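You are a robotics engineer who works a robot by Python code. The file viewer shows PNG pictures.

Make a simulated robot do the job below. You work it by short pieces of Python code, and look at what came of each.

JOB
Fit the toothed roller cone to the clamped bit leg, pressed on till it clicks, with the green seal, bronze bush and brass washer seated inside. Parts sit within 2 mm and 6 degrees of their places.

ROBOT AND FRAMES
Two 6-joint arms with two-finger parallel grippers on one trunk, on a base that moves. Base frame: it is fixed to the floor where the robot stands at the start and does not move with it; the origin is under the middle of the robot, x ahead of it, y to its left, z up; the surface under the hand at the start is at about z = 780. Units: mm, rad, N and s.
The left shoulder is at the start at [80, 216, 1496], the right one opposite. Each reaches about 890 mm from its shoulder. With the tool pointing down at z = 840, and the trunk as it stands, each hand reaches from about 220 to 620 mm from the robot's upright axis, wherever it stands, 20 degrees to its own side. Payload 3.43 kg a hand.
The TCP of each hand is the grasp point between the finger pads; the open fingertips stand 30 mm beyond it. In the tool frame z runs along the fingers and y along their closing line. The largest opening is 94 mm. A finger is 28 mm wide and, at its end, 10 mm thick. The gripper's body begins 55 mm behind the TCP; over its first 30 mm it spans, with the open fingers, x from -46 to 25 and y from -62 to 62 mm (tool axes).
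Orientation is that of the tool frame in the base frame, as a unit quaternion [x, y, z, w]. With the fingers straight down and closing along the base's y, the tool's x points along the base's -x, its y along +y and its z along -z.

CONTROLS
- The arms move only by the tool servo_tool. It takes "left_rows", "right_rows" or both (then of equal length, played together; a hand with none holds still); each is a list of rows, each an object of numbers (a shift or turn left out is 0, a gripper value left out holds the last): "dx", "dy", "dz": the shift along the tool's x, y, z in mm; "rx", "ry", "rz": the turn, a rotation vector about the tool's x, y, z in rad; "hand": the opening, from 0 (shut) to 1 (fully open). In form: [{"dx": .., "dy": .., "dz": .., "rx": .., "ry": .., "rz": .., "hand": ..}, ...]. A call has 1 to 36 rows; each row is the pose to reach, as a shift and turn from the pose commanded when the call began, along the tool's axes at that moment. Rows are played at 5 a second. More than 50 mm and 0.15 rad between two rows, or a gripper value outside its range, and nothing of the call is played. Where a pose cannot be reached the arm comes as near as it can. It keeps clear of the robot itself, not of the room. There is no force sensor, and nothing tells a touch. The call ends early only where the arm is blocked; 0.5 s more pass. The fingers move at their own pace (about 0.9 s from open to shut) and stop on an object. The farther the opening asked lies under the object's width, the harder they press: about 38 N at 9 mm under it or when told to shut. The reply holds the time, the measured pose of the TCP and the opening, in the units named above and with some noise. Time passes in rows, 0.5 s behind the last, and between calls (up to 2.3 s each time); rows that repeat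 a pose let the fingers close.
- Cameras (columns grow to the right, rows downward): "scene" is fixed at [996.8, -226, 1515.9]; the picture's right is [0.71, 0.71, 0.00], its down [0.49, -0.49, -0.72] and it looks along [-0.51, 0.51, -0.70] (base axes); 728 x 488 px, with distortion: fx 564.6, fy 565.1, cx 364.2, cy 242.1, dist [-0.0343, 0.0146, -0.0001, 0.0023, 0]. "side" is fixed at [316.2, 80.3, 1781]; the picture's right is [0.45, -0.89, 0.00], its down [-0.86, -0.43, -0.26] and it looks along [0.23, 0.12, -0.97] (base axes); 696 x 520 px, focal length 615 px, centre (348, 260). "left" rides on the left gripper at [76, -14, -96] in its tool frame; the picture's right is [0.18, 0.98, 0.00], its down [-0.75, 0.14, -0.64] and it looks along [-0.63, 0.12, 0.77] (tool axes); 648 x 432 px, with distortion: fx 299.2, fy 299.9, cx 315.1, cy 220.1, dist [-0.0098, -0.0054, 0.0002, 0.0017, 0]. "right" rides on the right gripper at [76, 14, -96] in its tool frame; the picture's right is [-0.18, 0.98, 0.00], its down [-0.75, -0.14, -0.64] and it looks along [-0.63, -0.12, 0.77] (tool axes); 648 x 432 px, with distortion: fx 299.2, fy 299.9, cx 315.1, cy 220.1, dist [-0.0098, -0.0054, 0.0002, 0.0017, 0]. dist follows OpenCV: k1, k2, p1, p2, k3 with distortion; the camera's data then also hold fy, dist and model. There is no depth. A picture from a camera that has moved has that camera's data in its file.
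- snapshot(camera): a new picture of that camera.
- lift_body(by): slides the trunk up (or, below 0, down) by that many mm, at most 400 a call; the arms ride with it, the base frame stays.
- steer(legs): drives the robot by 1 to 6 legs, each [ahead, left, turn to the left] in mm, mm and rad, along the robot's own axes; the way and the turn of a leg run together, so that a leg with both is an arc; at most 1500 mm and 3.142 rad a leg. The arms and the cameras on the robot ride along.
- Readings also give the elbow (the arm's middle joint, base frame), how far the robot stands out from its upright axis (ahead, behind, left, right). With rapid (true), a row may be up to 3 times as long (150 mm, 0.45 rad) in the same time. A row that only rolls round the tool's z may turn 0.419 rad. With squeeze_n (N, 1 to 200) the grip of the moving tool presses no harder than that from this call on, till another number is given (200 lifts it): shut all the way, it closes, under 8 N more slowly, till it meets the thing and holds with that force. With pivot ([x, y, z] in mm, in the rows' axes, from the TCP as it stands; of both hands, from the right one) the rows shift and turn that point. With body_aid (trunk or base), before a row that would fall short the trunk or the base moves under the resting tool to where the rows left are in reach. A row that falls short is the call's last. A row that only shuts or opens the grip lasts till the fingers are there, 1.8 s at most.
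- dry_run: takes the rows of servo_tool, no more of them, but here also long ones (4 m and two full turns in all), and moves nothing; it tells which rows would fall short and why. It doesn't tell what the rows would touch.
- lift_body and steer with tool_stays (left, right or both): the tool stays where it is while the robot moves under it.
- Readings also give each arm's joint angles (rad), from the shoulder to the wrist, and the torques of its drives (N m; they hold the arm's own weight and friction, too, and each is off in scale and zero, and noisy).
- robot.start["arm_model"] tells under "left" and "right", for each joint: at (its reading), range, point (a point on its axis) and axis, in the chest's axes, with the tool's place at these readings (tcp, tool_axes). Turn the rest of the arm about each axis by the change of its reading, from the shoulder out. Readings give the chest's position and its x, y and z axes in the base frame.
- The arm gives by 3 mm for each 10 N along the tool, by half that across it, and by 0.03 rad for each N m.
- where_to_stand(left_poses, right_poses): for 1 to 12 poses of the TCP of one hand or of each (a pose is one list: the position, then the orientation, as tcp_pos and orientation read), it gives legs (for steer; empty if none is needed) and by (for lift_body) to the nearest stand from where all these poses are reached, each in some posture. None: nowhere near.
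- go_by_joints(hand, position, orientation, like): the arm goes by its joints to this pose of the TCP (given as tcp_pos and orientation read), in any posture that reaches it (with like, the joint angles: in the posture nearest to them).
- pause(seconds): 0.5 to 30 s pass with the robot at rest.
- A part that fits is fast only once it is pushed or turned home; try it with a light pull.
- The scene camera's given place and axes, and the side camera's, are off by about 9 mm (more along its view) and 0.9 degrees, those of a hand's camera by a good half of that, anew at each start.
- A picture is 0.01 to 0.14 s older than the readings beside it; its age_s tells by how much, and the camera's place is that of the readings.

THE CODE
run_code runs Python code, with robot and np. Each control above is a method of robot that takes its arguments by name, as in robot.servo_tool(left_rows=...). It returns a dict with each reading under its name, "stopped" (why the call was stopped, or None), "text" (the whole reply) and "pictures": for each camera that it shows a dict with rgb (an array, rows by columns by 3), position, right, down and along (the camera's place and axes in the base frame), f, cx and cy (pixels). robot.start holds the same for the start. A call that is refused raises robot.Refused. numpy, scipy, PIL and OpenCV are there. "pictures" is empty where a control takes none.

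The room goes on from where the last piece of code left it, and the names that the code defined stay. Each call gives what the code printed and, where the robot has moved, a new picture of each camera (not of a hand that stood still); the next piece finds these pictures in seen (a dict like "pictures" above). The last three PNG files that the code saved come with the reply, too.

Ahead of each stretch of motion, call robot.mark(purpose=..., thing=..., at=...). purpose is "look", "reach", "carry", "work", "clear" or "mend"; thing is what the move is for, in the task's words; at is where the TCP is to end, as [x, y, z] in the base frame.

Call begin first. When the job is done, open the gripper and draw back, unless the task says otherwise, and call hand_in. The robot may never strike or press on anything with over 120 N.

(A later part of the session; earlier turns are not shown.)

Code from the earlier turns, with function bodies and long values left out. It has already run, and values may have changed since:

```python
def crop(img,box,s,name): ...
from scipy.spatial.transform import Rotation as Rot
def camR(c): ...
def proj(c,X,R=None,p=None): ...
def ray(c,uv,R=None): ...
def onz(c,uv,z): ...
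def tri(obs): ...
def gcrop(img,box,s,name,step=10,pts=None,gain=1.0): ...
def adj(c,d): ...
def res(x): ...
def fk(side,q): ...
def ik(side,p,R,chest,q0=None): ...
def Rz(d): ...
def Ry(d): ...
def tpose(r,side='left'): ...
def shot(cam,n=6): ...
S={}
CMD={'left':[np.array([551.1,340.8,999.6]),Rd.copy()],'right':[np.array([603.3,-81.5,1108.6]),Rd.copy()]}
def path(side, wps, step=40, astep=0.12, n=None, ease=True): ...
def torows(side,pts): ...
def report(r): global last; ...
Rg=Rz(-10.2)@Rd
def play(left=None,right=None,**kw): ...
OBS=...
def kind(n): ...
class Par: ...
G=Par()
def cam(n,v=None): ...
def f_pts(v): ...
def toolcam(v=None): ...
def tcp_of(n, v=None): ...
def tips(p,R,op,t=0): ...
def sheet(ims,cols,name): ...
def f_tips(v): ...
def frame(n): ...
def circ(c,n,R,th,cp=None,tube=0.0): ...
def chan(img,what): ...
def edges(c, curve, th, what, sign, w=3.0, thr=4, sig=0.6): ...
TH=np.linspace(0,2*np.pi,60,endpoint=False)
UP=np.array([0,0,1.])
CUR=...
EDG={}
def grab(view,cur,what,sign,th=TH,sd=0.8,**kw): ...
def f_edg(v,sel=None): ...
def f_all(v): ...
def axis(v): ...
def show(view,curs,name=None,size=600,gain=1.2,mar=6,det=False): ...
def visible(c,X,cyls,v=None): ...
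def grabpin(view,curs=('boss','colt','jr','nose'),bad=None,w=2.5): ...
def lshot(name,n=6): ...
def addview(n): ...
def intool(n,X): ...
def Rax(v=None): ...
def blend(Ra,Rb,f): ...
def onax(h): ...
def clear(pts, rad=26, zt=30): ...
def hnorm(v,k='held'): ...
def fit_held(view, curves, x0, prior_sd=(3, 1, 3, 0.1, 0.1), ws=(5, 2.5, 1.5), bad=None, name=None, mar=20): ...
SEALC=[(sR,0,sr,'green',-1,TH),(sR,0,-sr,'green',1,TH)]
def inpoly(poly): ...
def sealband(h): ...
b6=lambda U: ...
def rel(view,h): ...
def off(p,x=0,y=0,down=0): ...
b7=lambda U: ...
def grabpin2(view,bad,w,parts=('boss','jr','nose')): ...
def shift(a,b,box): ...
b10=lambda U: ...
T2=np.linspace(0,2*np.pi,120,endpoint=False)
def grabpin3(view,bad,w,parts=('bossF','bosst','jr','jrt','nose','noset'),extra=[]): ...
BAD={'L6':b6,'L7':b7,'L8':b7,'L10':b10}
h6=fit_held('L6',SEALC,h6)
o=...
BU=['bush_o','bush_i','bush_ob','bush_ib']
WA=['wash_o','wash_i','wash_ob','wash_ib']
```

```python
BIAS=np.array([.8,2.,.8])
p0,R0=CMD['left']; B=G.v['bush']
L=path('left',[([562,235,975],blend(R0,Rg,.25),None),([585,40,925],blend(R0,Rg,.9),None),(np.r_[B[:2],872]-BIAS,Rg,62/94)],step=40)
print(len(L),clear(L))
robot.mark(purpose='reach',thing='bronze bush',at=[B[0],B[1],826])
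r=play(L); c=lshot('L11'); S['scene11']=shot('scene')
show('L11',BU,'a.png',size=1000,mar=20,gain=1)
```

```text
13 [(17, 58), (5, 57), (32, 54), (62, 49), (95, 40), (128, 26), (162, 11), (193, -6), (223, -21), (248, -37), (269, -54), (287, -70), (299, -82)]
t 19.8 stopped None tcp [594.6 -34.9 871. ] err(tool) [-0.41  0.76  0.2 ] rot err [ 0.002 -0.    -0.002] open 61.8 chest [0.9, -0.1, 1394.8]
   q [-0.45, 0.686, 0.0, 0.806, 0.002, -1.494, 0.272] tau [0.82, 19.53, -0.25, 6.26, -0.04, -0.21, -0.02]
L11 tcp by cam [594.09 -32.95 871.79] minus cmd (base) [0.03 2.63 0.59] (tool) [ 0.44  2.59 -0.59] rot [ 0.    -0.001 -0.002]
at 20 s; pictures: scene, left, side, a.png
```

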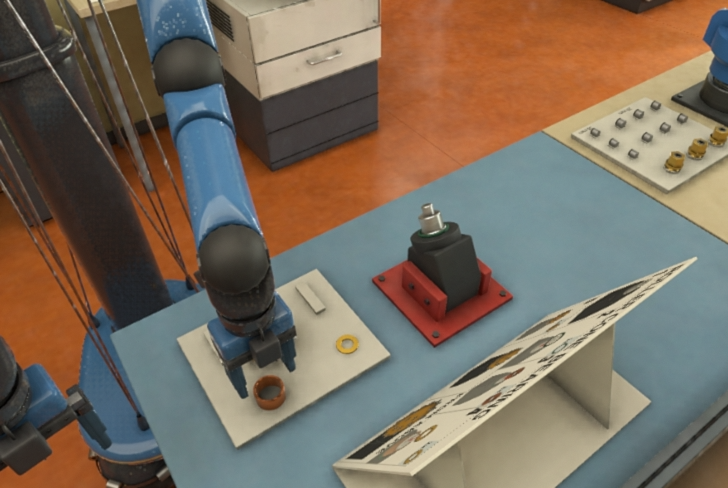

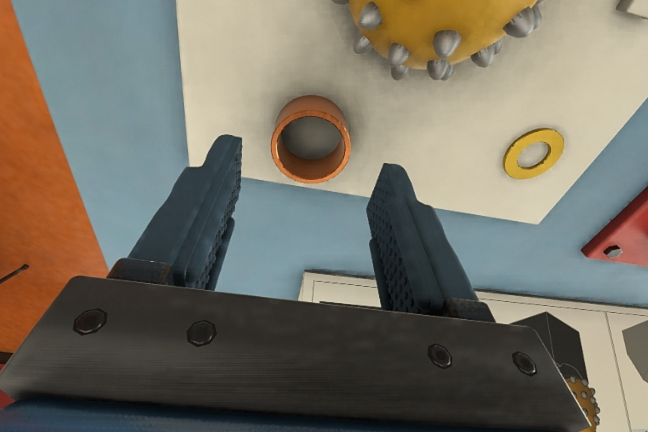

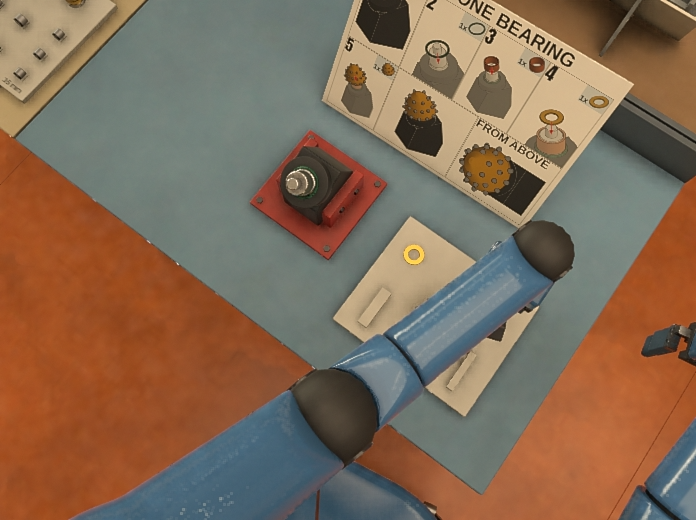

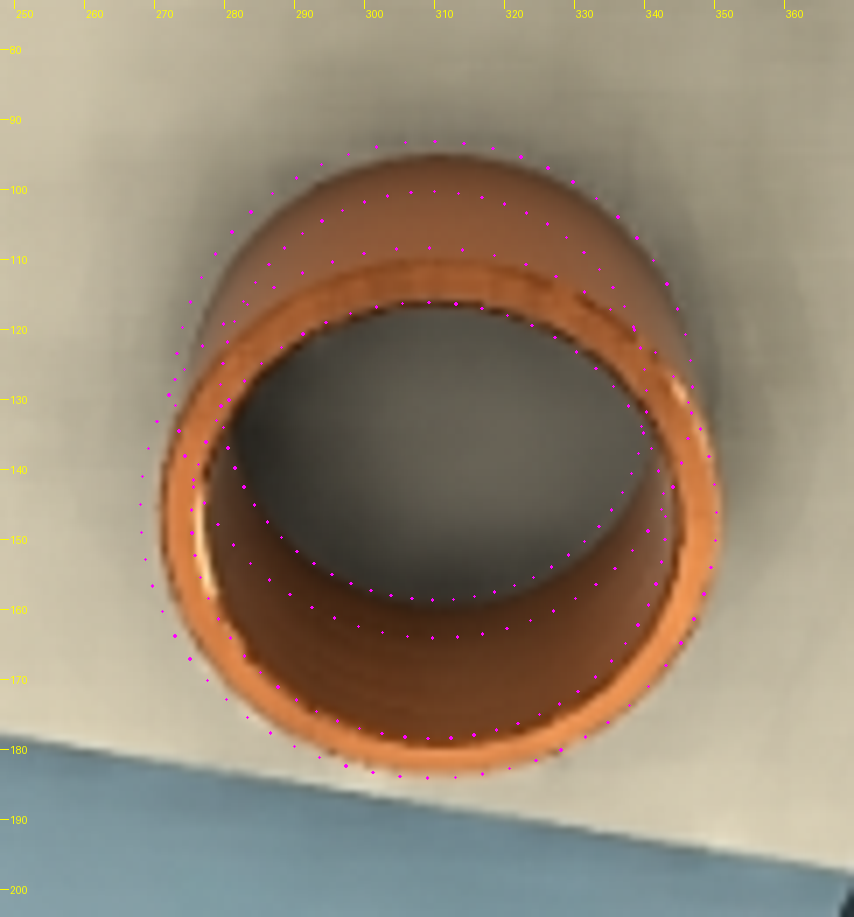

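```python
def nearm(view,c0,th=TH):
    d=cam(view)['position']-c0; return np.cos(th-np.arctan2(d[1],d[0]))
gcrop(S['L11']['rgb'],(490,110,648,280),6,'b.png',pts=proj(cam('L11'),[G.v['tFL'],G.v['bFR']]))
G.v['bushD'][:]=[21.6,18.3]
for vw in OBS:
    OBS[vw].pop('washer',None); OBS[vw].pop('bush',None)
def grabwash(vw,w):
    nm=nearm(vw,G.v['washer'])
    grab(vw,'wash_o','blue',1,th=TH[nm<-.1],w=w,thr=15); grab(vw,'wash_ob','blue',1,th=TH[nm>.3],w=w,thr=15)
    grab(vw,'wash_i','blue',-1,th=TH[nm>.1],w=w,thr=15); grab(vw,'wash_ib','blue',-1,th=TH[nm<-.3],w=w,thr=15)
    grab(vw,'wash_o2','red',-1,th=TH[nm>.5],w=w,thr=15); grab(vw,'wash_i2','red',1,th=TH[nm<-.5],w=w,thr=15)
CUR['wash_o2']=CUR['wash_o']; CUR['wash_i2']=CUR['wash_i']
def grabbush(vw,w):
    nm=nearm(vw,G.v['bush'])
    grab(vw,'bush_o','orange',-1,th=TH[nm<0],w=w,thr=10); grab(vw,'bush_i','red',1,w=w,thr=10); grab(vw,'bush_ob','blue',1,th=TH[nm>.3],w=w,thr=8)
for w in(3,1.5):
    for vw in('left0','L1','L2','L3','L11'): grabwash(vw,w)
    grabbush('L11',w)
    for vw in('scene3','side0','right0'): grabbush(vw,1.2)
    for vw in('scene3','side0'): grab(vw,'wash_o','blue',1,w=1.5,thr=10,sd=1.5)
    o=G.solve(f_all,max_nfev=12)
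for k in('boss','tFL','m_left','bush','bushD','washer','washD','e_L11'): print(k,G.v[k].round(3),G.sd[k].round(2))
print(intool('L11',G.v['bush']),tcp_of('L11')[0]-CMD['left'][0])
sheet([show('L11',BU,size=700,gain=1),show('L11',WA,size=700,gain=1)],2,'a.png')
```

```text
boss [606.661 304.409 894.04 ] [0.39 0.31 0.53]
tFL [666.732 141.008 789.905] [0.5  0.4  0.63]
m_left [ 2.296 -1.708  6.88  -0.003  0.003 -0.006] [0.2  0.38 0.47 0.   0.   0.  ]
bush [595.263 -33.254 813.846] [0.47 0.55 0.67]
bushD [21.498 18.566] [0.1  0.07]
washer [608.051 106.306 792.593] [0.41 0.37 0.62]
washD [17.238  9.422] [0.06 0.05]
e_L11 [-0.662  0.561 -0.078 -0.    -0.001  0.001] [0.55 0.46 0.45 0.   0.   0.  ]
[-0.629  0.528 58.369] [0.419 1.913 1.014]
at 20 s; pictures: b.png, a.png
```

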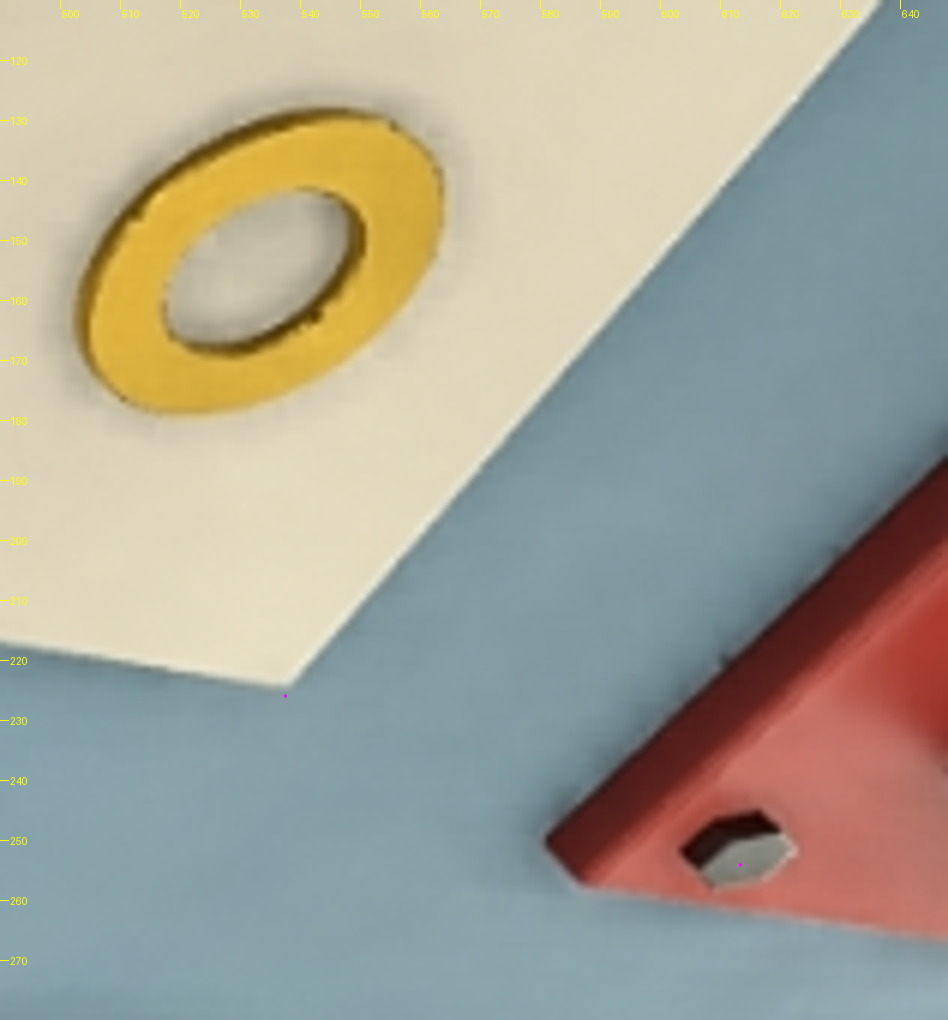

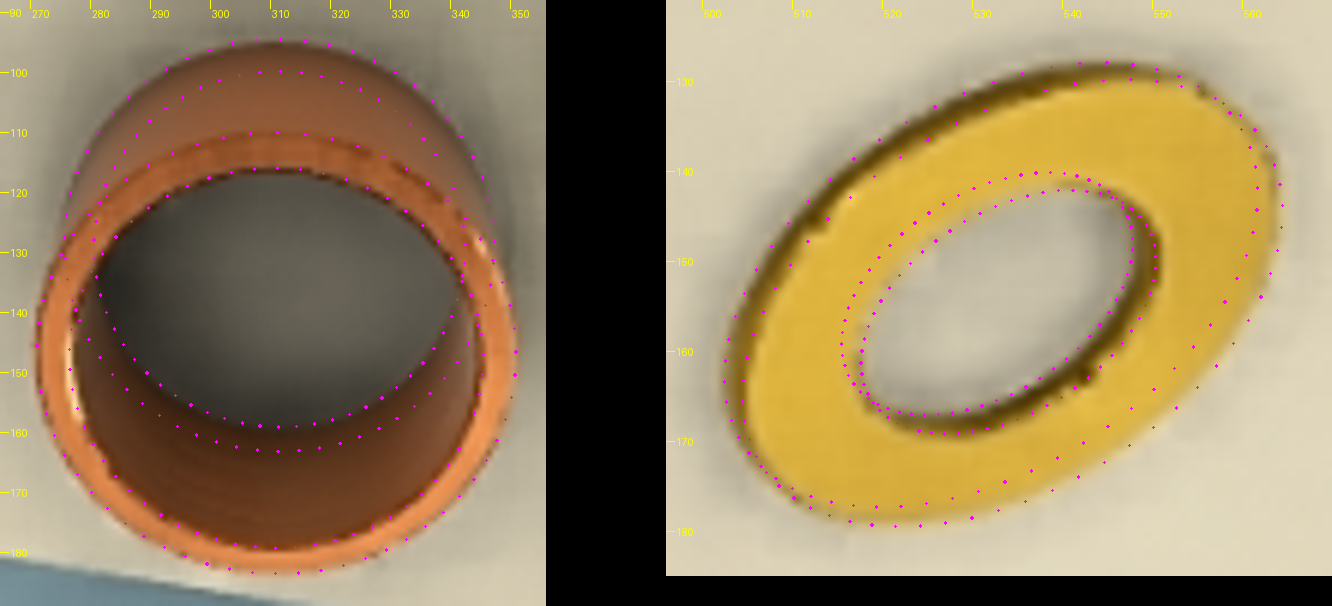

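```python
OBS['L11']=dict(tFL=(538.4,224.4),bFR=(614.2,253.5))
p0,R0=CMD['left']; d=intool('L11',G.v['bush']); pg=p0+R0@np.array([d[0],d[1],d[2]-13])
L=path('left',[(pg,R0,54/94)],step=16); L.append((pg,R0,0.0))
r=play(L,squeeze_n=25); c=lshot('L12')
bo,bi=G.v['bushD']; bh=G.v['bush'][2]-G.v['tFL'][2]
# in the tool frame with the part's normal along -z: theta 0 is tool -x (far side), theta pi is the camera's side
e1,e2,n=frame(np.array([0,0,-1.])); print(e1,e2)
nm=np.cos(TH)*e1[0]
BUSHC=[(bo,0,0,'orange',-1,TH[nm<-.3]),(bi,0,0,'red',1,TH),(bo,-bh,0,'orange',-1,TH[nm>.4])]
hb=fit_held('L12',BUSHC,[0,0,13,0,0],prior_sd=(3,1,3,.02,.02),name='a.png')
```

```text
t 22.4 stopped None tcp [595.9 -34.8 825.5] err(tool) [-1.04  0.56  0.33] rot err [ 0.     0.002 -0.002] open 42.7 chest [0.6, -0.2, 1394.8]
   q [-0.449, 0.796, 0.0, 0.447, 0.002, -1.246, 0.271] tau [0.44, 20.53, -0.02, 5.29, -0.1, 0.0, -0.03]
L12 tcp by cam [596.19 -33.63 824.77] minus cmd (base) [ 1.42  1.54 -1.06] (tool) [-1.13  1.77  1.06] rot [-0.001  0.003 -0.002]
[-1.  0.  0.] [0. 1. 0.]
held [-0.185  0.235 13.141  0.02   0.004] sd [0.079 0.056 0.116 0.003 0.004] n 95 rms 0.51
at 22 s; pictures: scene, left, side, a.png
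```

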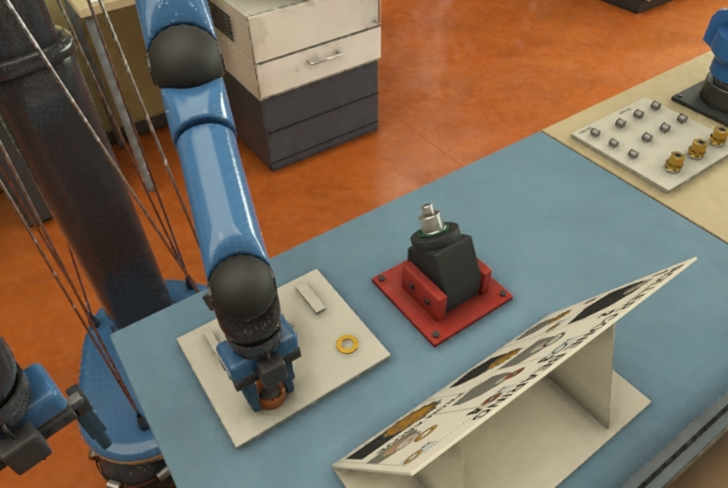

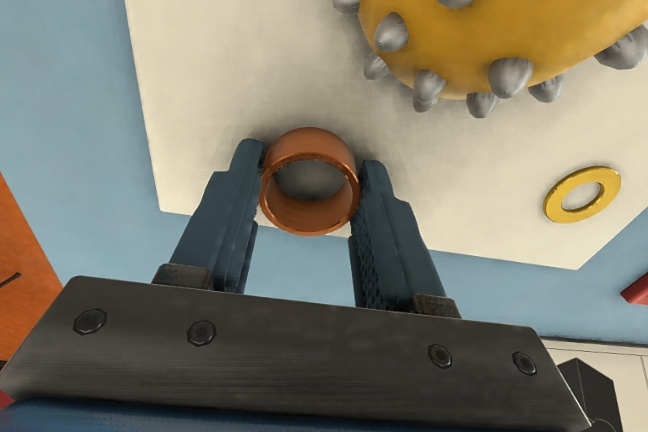

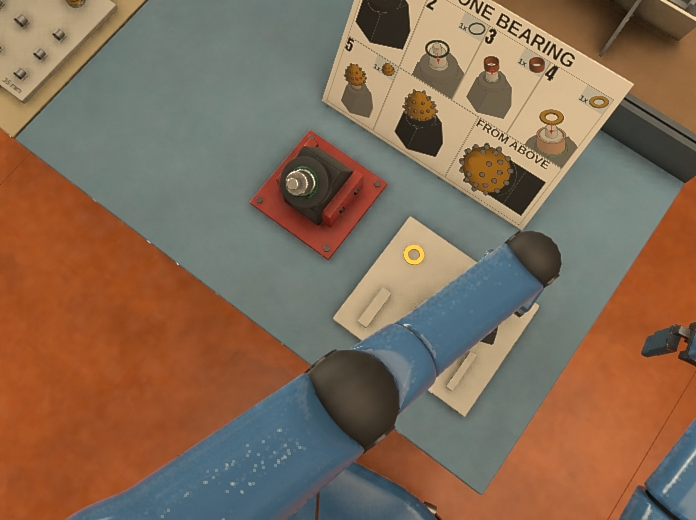

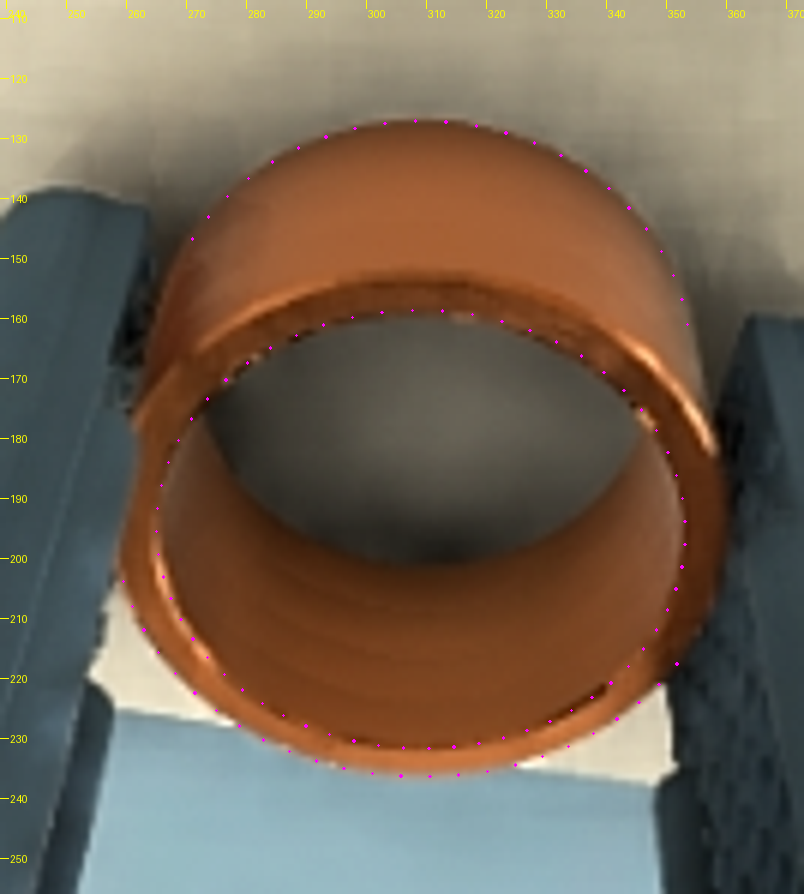

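```python
Rp=Rax(); p0,R0=CMD['left']
Rc=Rp@Rot.from_rotvec([0,-.003,0]).as_matrix()
tgt=off(onax(92),0.2+.7,-.2-3.3,0)
L=path('left',[(p0+[-2,3,50],R0,None),([578,90,935],blend(R0,Rc,.3),None),([560,225,974],blend(R0,Rc,.85),None),(tgt,Rc,None)],step=40)
print(len(L),clear(L,zt=37))
robot.mark(purpose='carry',thing='bronze bush',at=onax(43.5).tolist())
r=play(L); c=lshot('L13'); S['scene13']=shot('scene')
hb13=fit_held('L13',BUSHC,hb,prior_sd=(3,1,3,.02,.02),name='b.png')
show('L13',['boss','sseat_o','jr','noset'],'a.png',size=1000,mar=25)
```

```text
14 [(298, -110), (297, -90), (291, -73), (269, -55), (235, -38), (195, -21), (161, -4), (129, 15), (96, 32), (64, 44), (34, 48), (7, 51), (16, 54), (25, 55)]
t 26.3 stopped None tcp [558.8 312.7 975.2] err(tool) [ 0.73  3.27 -2.57] rot err [-0.004  0.006 -0.001] open 42.7 chest [1.0, -0.1, 1394.8]
   q [0.291, 0.162, 0.0, 1.874, 0.222, -1.562, -0.414] tau [0.07, 11.86, 0.08, 6.61, 0.14, 0.45, -0.06]
L13 tcp by cam [558.89 312.42 975.61] minus cmd (base) [-1.23  3.28  2.27] (tool) [ 0.41  3.01 -2.86] rot [-0.006  0.003 -0.002]
held [ 0.044 -0.107 12.94   0.031 -0.007] sd [0.08  0.042 0.112 0.003 0.004] n 93 rms 0.42
at 26 s; pictures: scene, left, side, b.png, a.png
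```

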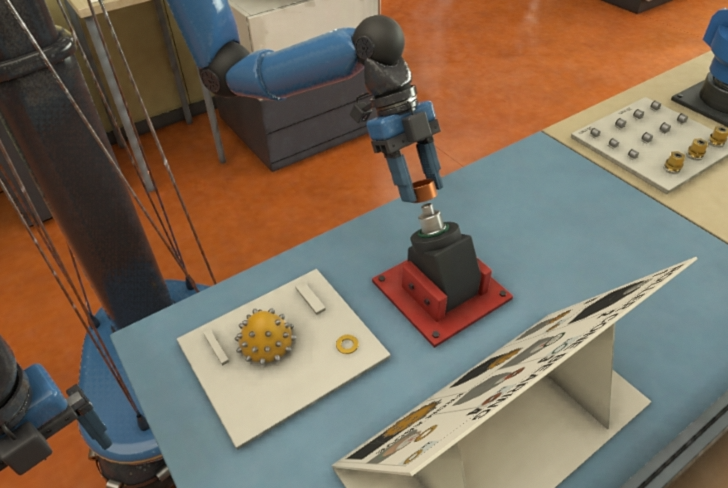

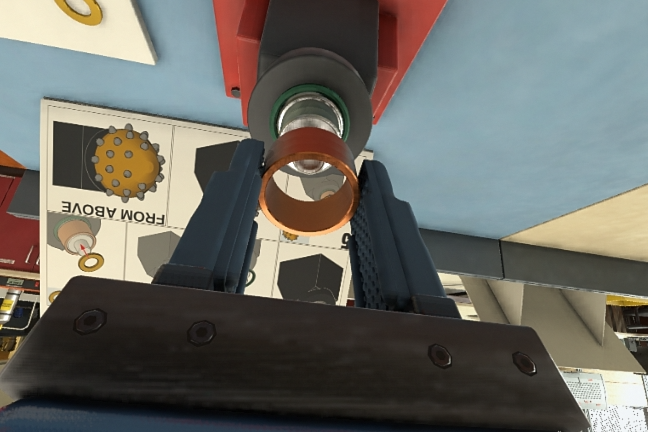

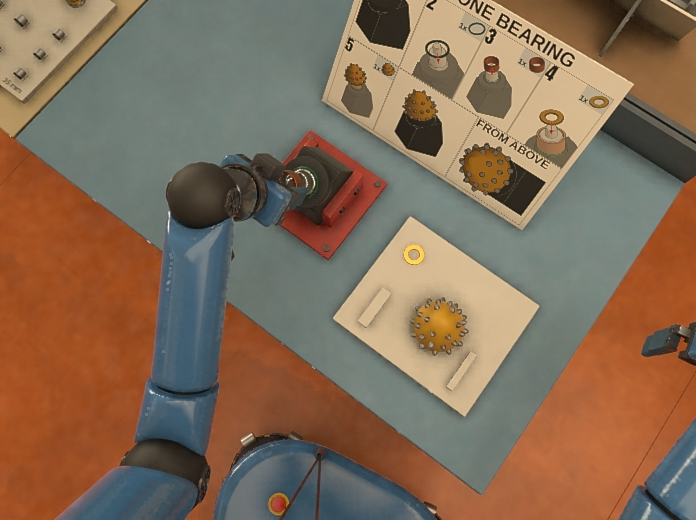

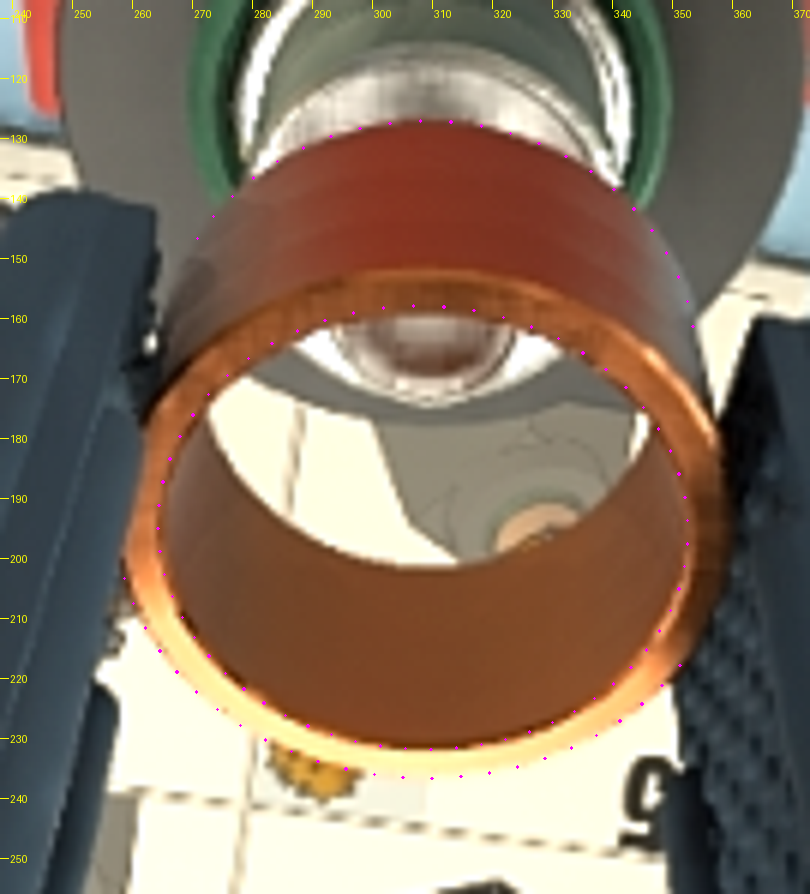

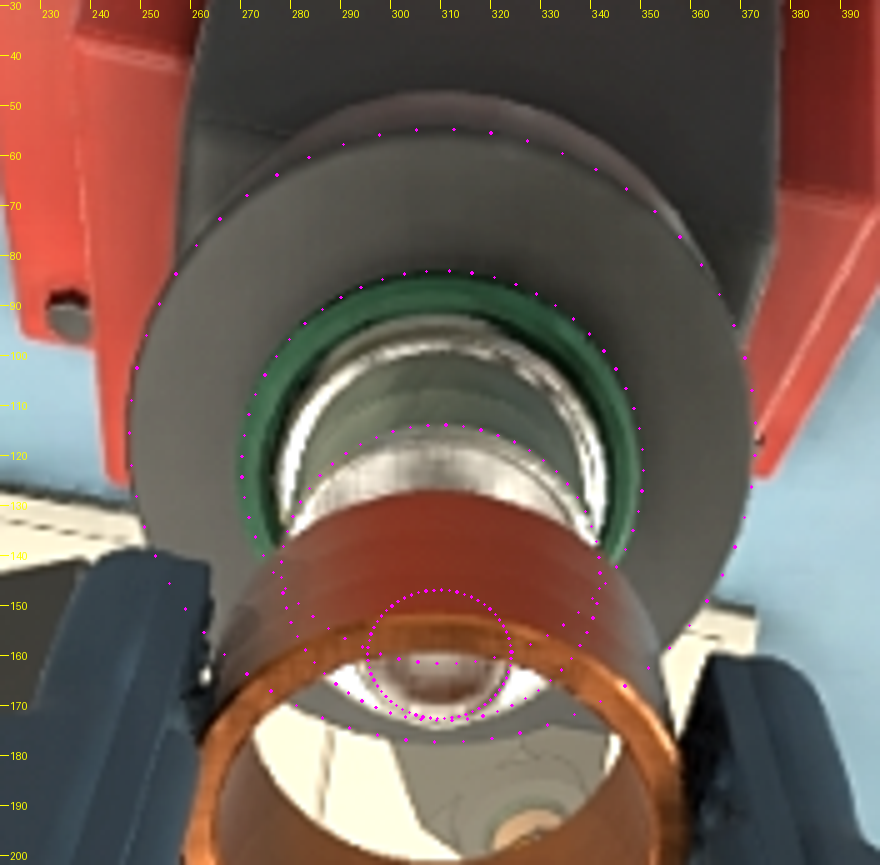

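```python
BUSHC=[(bo,0,0,'blue',1,TH[nm<-.6]),(bi-.3,-bh,0,'blue',-1,TH[nm<-.5]),(bi,0,0,'blue',-1,TH[nm>.6]),(bo,-bh,0,'blue',1,TH[nm>.75])]
for vw in('L12','L13'): hb13=fit_held(vw,BUSHC,[0,0,13,0.003,0],prior_sd=(3,1,3,.002,.002),ws=(3,2,1.5),name='b.png')
# sideways centre from the bore's sides
hy=fit_held('L13',[(bi,0,0,'red',1,TH[np.abs(nm)<.6])],hb13,prior_sd=(.05,1,.05,.001,.001),ws=(2,1.5))
b13=lambda U:(U[:,1]>125)&(U[:,0]>262)&(U[:,0]<358)|((U[:,1]>135)&(U[:,0]<266))|(U[:,1]>156)
OBS['L13']={}
for w in(2.5,1.5):
    grabpin3('L13',b13,w,parts=('bossF','bosst','jr')); G.solve(f_all,keys=['e_L13'])
print(G.v['e_L13']); hm=hb13.copy(); hm[2]+=bh; hm[1]=(hm[1]+hy[1])/2; d=rel('L13',hm)
print((tcp_of('L13')[0]-CMD['left'][0])@Rax(), Rot.from_matrix(Rax().T@tcp_of('L13')[1]).as_rotvec())
show('L13',['bossF','bosst','jr'],'a.png',size=1000,mar=10,det=True)
```

```text
held [-0.405  0.233 13.065  0.003  0.001] sd [0.099 0.066 0.161 0.002 0.002] n 63 rms 0.44
held [-0.156 -0.045 12.491  0.005  0.002] sd [0.101 0.068 0.171 0.002 0.002] n 64 rms 0.42
held [-0.149 -0.231 12.526  0.005  0.002] sd [0.047 0.046 0.051 0.001 0.001] n 25 rms 0.58
[ 0.261 -0.325  0.716 -0.     0.     0.   ]
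part centre vs pin (tool-like axes x,y, height) 1.0 -0.06 57.68 tilt [ 0.005 -0.005]
[ 0.25   3.336 -2.111] [-0.007  0.    -0.002]
at 26 s; pictures: b.png, a.png
```

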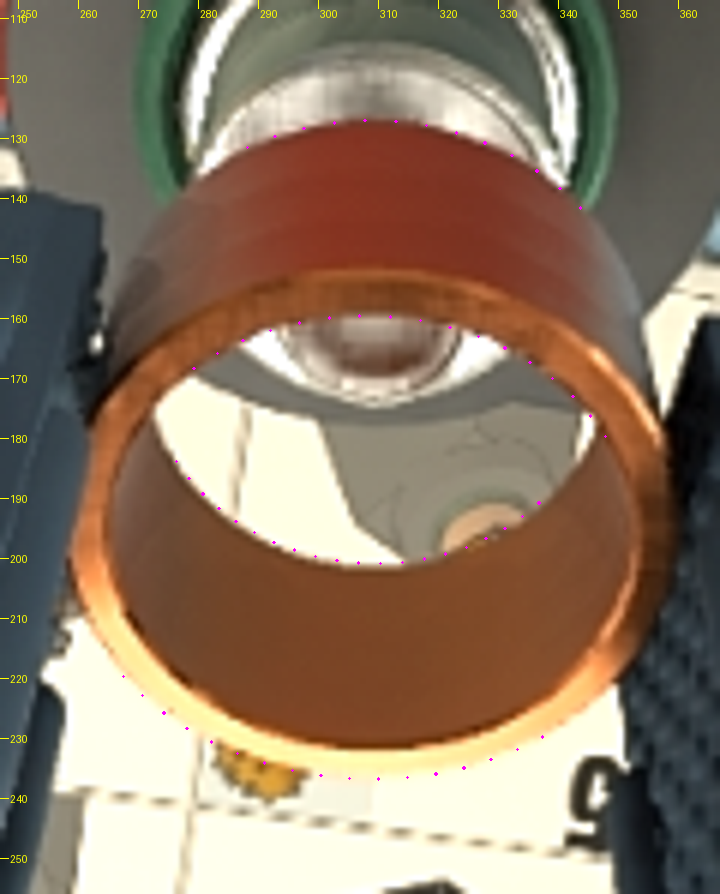

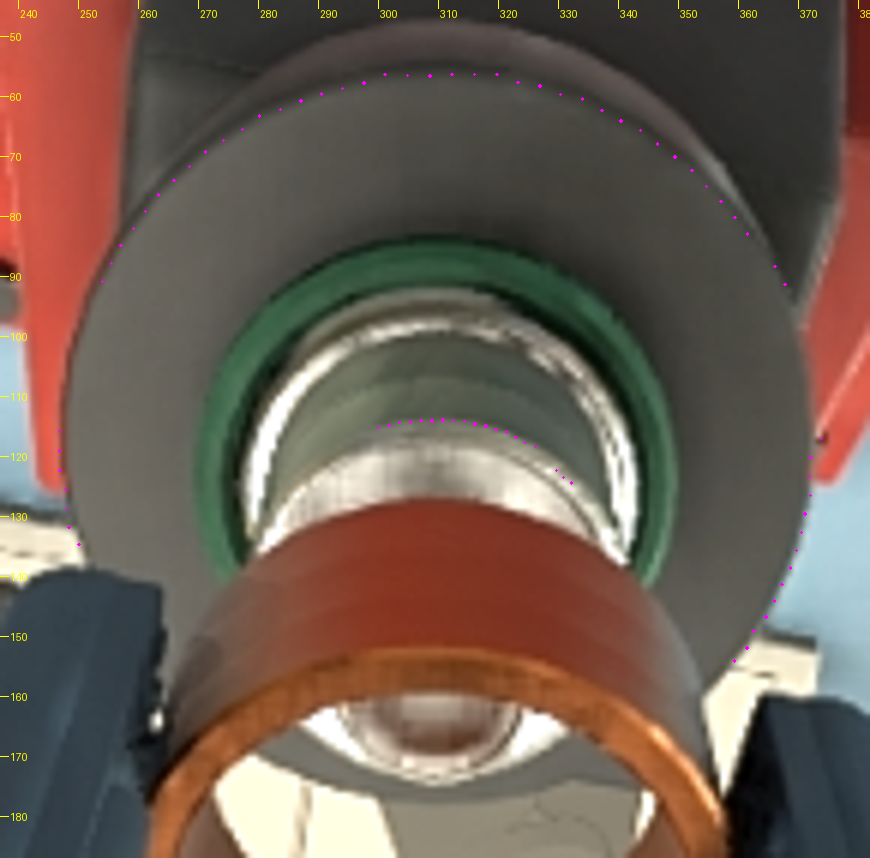

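```python
p0,R0=CMD['left']; R1=R0@Rot.from_rotvec([.004,0,0]).as_matrix()
L=path('left',[(off(p0,-.7,.25,23),R1,None)],step=9)
r=play(L); c=lshot('L14')
b14=lambda U:(U[:,1]>125)&(U[:,0]>262)&(U[:,0]<358)|((U[:,1]>135)&(U[:,0]<266))|(U[:,1]>156)
for w in(4,2.5,1.5):
    grabpin3('L14',b14,w,parts=('bossF','bosst')); 
    cc=cam('L14'); X=CUR['noset'](G.v,cc,T2); U=proj(cc,X); ok=(U[:,1]>166)&(U[:,1]<196)
    G.solve(f_all,keys=['e_L14'])
print(G.v['e_L14']); d=rel('L14',hm)
show('L14',['boss','jr','nose','noset'],'a.png',size=1200,mar=25)
```

```text
t 27.6 stopped None tcp [572.  308.7 955.1] err(tool) [-0.42  1.39 -1.32] rot err [-0.003 -0.001 -0.004] open 42.7 chest [0.9, -0.2, 1394.8]
   q [0.279, 0.171, 0.0, 1.794, 0.223, -1.487, -0.415] tau [0.35, 13.36, 0.0, 6.48, 0.2, 0.53, 0.05]
L14 tcp by cam [571.5  309.27 955.29] minus cmd (base) [-0.55  1.99  1.54] (tool) [ 0.    1.86 -1.79] rot [-0.003 -0.003 -0.006]
[-0.19   0.029  0.012 -0.     0.     0.   ]
part centre vs pin (tool-like axes x,y, height) -0.25 -1.68 34.38 tilt [0.011 0.002]
at 28 s; pictures: scene, left, side, a.png
```

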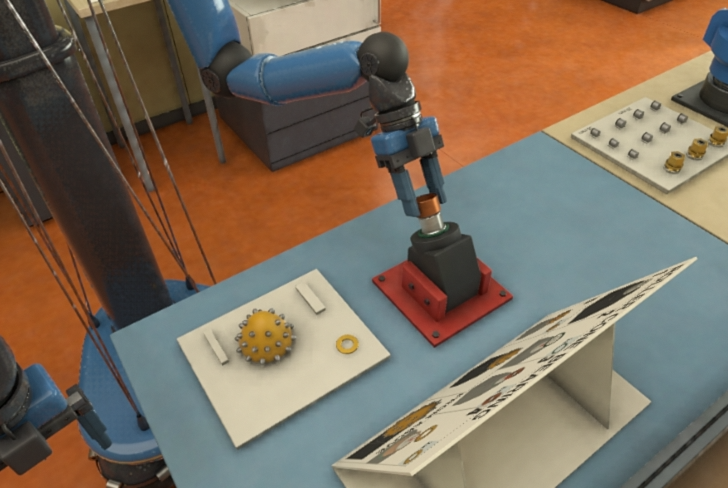

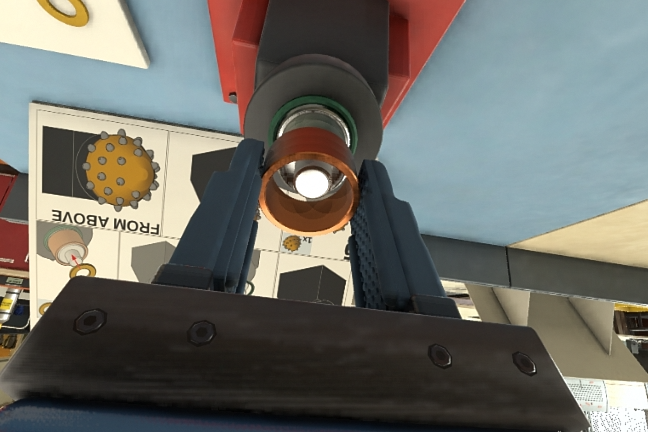

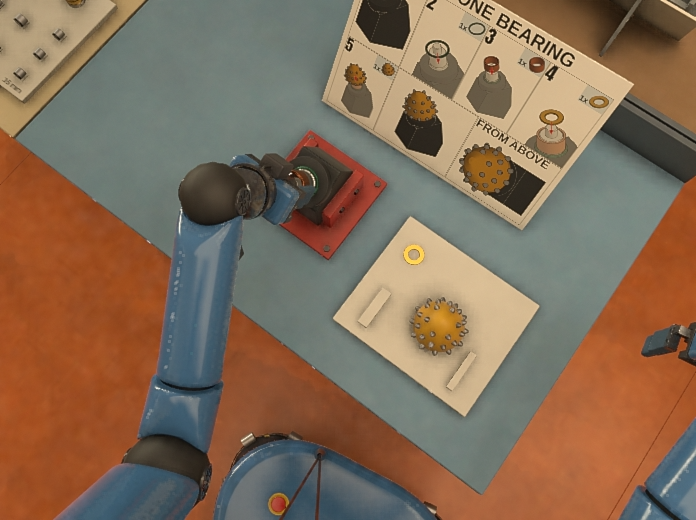

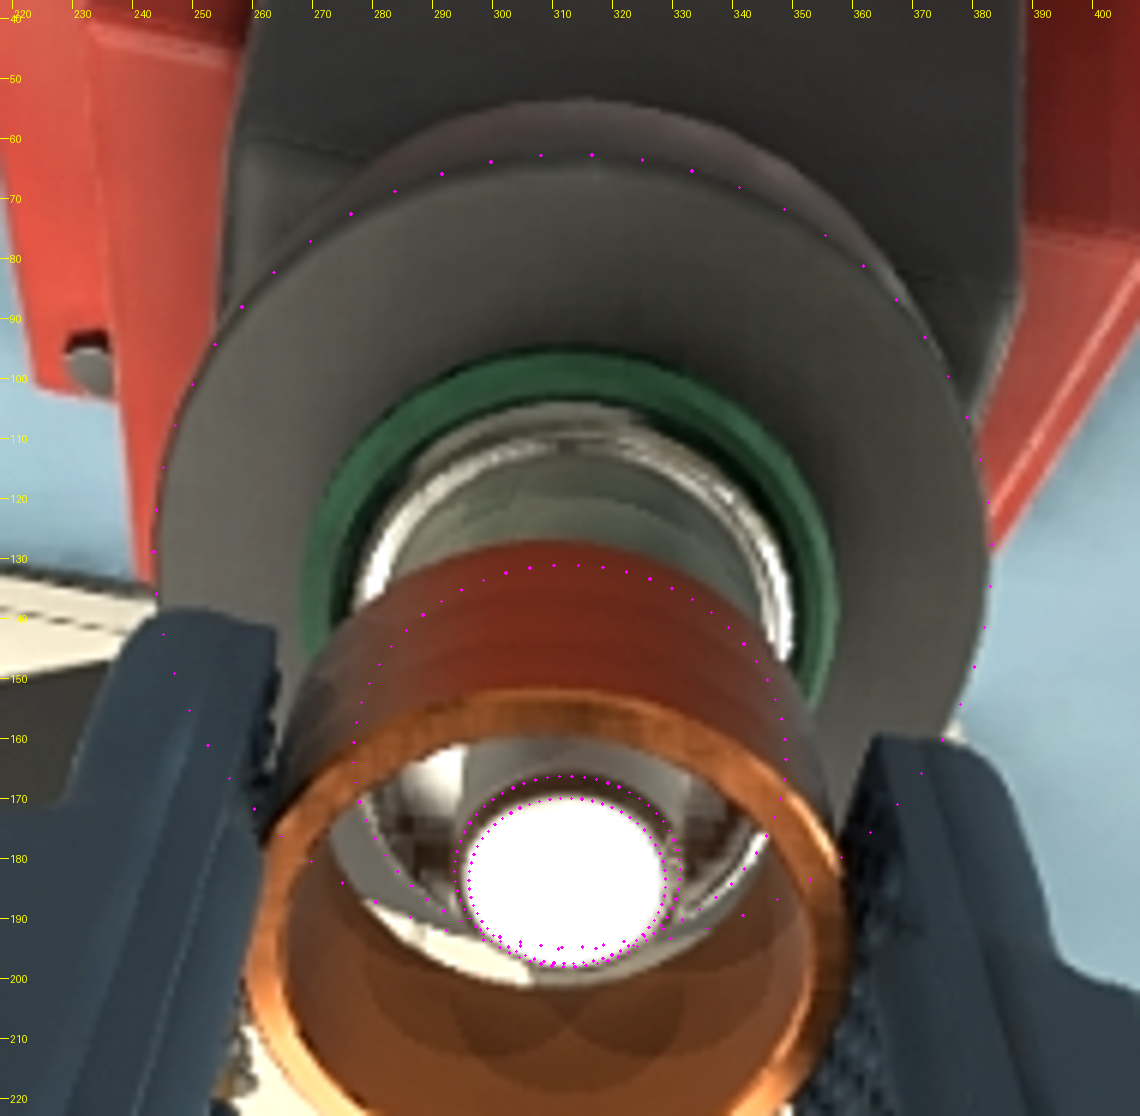

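```python
p0,R0=CMD['left']
robot.mark(purpose='work',thing='bronze bush',at=onax(43).tolist())
L=[(off(p0,.2,1.6,.5),R0,None),(off(p0,.2,1.6,1.8),R0,None),(off(p0,.2,1.6,4.5),R0,None),(off(p0,.2,1.6,8.5),R0,None)]
r=play(L); c=lshot('L15')
for w in(4,2.5,1.5):
    grabpin3('L15',b14,w,parts=('bossF','bosst')); G.solve(f_all,keys=['e_L15'])
print(G.v['e_L15']); d=rel('L15',hm); print('bush moved in grip',shift('L14','L15',(270,205,350,231)),shift('L14','L15',(285,146,335,158)))
show('L15',['boss','jr','nose','noset'],'a.png',size=1000,mar=25)
```

```text
t 28.8 stopped None tcp [576.9 309.1 947.2] err(tool) [-0.8   1.05 -0.6 ] rot err [-0.001  0.001  0.001] open 42.7 chest [1.0, 0.1, 1394.8]
   q [0.276, 0.182, 0.0, 1.758, 0.225, -1.464, -0.426] tau [-0.74, 13.67, 0.18, 6.43, 0.39, 0.72, -0.03]
L15 tcp by cam [576.57 309.6  948.3 ] minus cmd (base) [0.24 1.46 2.02] (tool) [-1.    1.48 -1.76] rot [ 0.    -0.001  0.001]
[-0.036 -0.286 -0.005 -0.     0.     0.   ]
part centre vs pin (tool-like axes x,y, height) -0.68 -0.5 25.65 tilt [0.009 0.006]
bush moved in grip (array([0.23, 1.05]), 0.795) (array([ 0.02, -0.09]), 0.95)
at 29 s; pictures: scene, left, side, a.png
```

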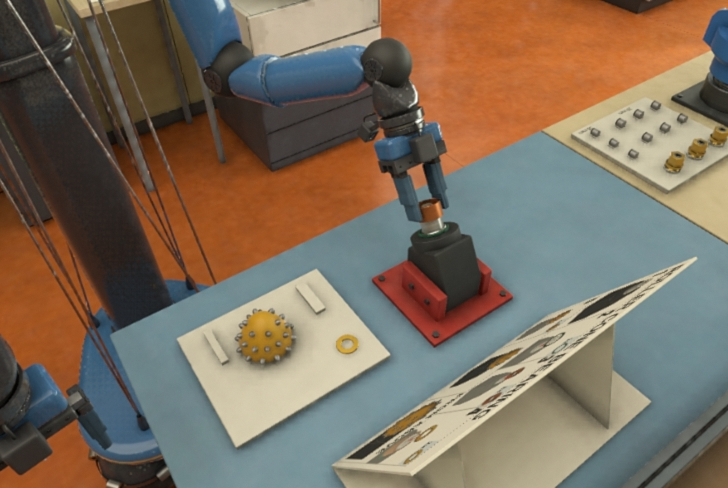

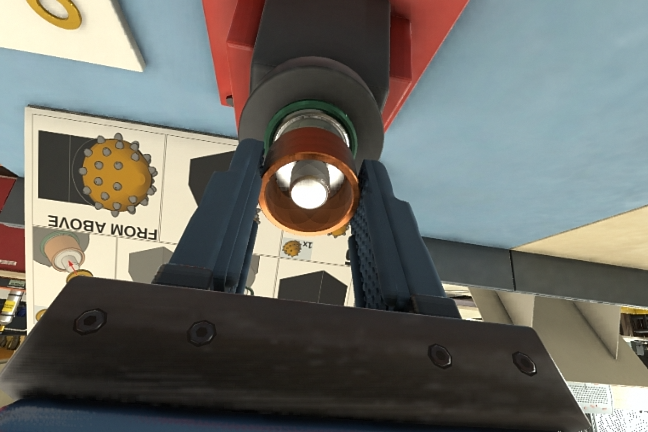

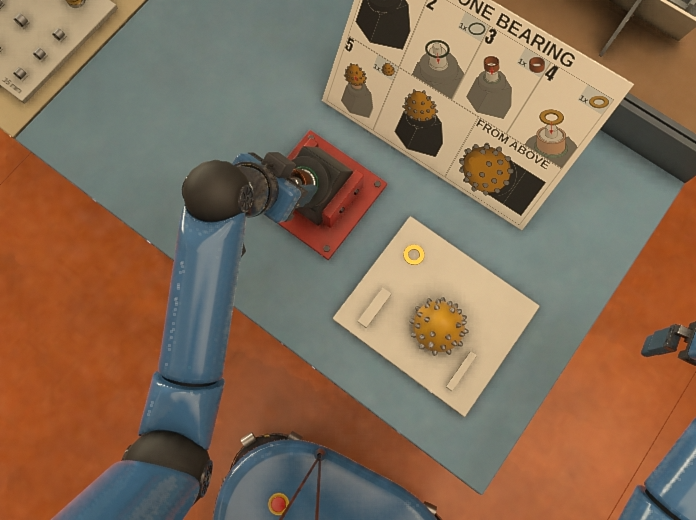

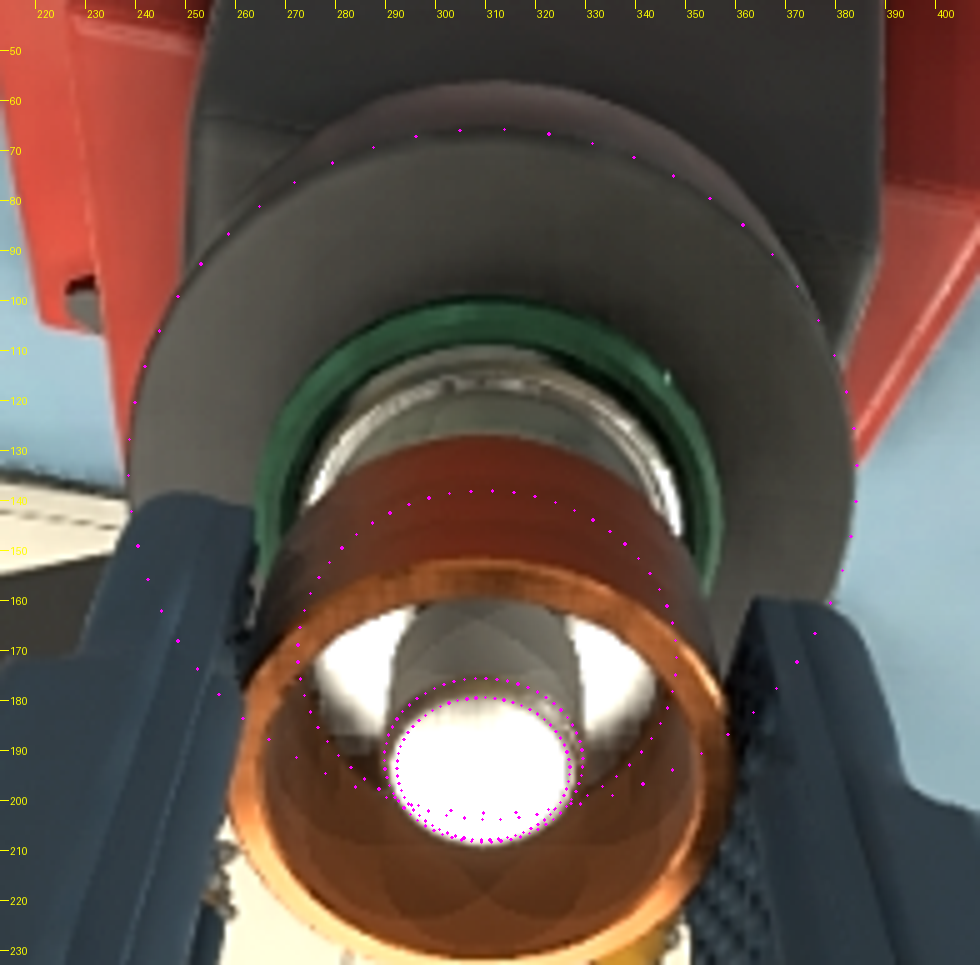

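```python
p0,R0=CMD['left']
L=[(off(p0,.4,.2,z),R0,None) for z in(3,8,13,17,20,22.5)]
r=play(L); c=lshot('L16'); S['scene16']=shot('scene')
for w in(4,2.5,1.5):
    grabpin3('L16',b14,w,parts=('bossF','bosst')); grab('L16','noset','lum',-1,th=T2[np.cos(T2)>-.3],w=w,thr=25); G.solve(f_all,keys=['e_L16'])
print(G.v['e_L16']); d=rel('L16',hm); print('bush moved in grip',shift('L14','L16',(285,146,335,158)))
sheet([show('L16',['boss','jr','nose','noset'],size=900,mar=15),gcrop(S['scene16']['rgb'],(400,190,470,255),12,None,gain=1.4)],2,'a.png')
```

```text
t 30.2 stopped None tcp [587.8 307.5 931.1] err(tool) [-2.72  1.17 -3.65] rot err [-0.003 -0.001  0.002] open 42.7 chest [-1.6, -1.2, 1395.1]
   q [0.267, 0.197, 0.0, 1.679, 0.223, -1.4, -0.431] tau [0.24, 12.05, 0.05, 4.82, 0.34, 0.5, -0.05]
L16 tcp by cam [584.93 307.59 931.53] minus cmd (base) [-2.14  1.17  4.95] (tool) [-0.48  0.75 -5.45] rot [-0.005 -0.003  0.002]
[ 0.718  0.457  0.684 -0.    -0.002 -0.002]
part centre vs pin (tool-like axes x,y, height) -0.82 -0.31 6.82 tilt [0.013 0.004]
bush moved in grip (array([-0.52,  0.12]), 0.904)
at 30 s; pictures: scene, left, side, a.png
```

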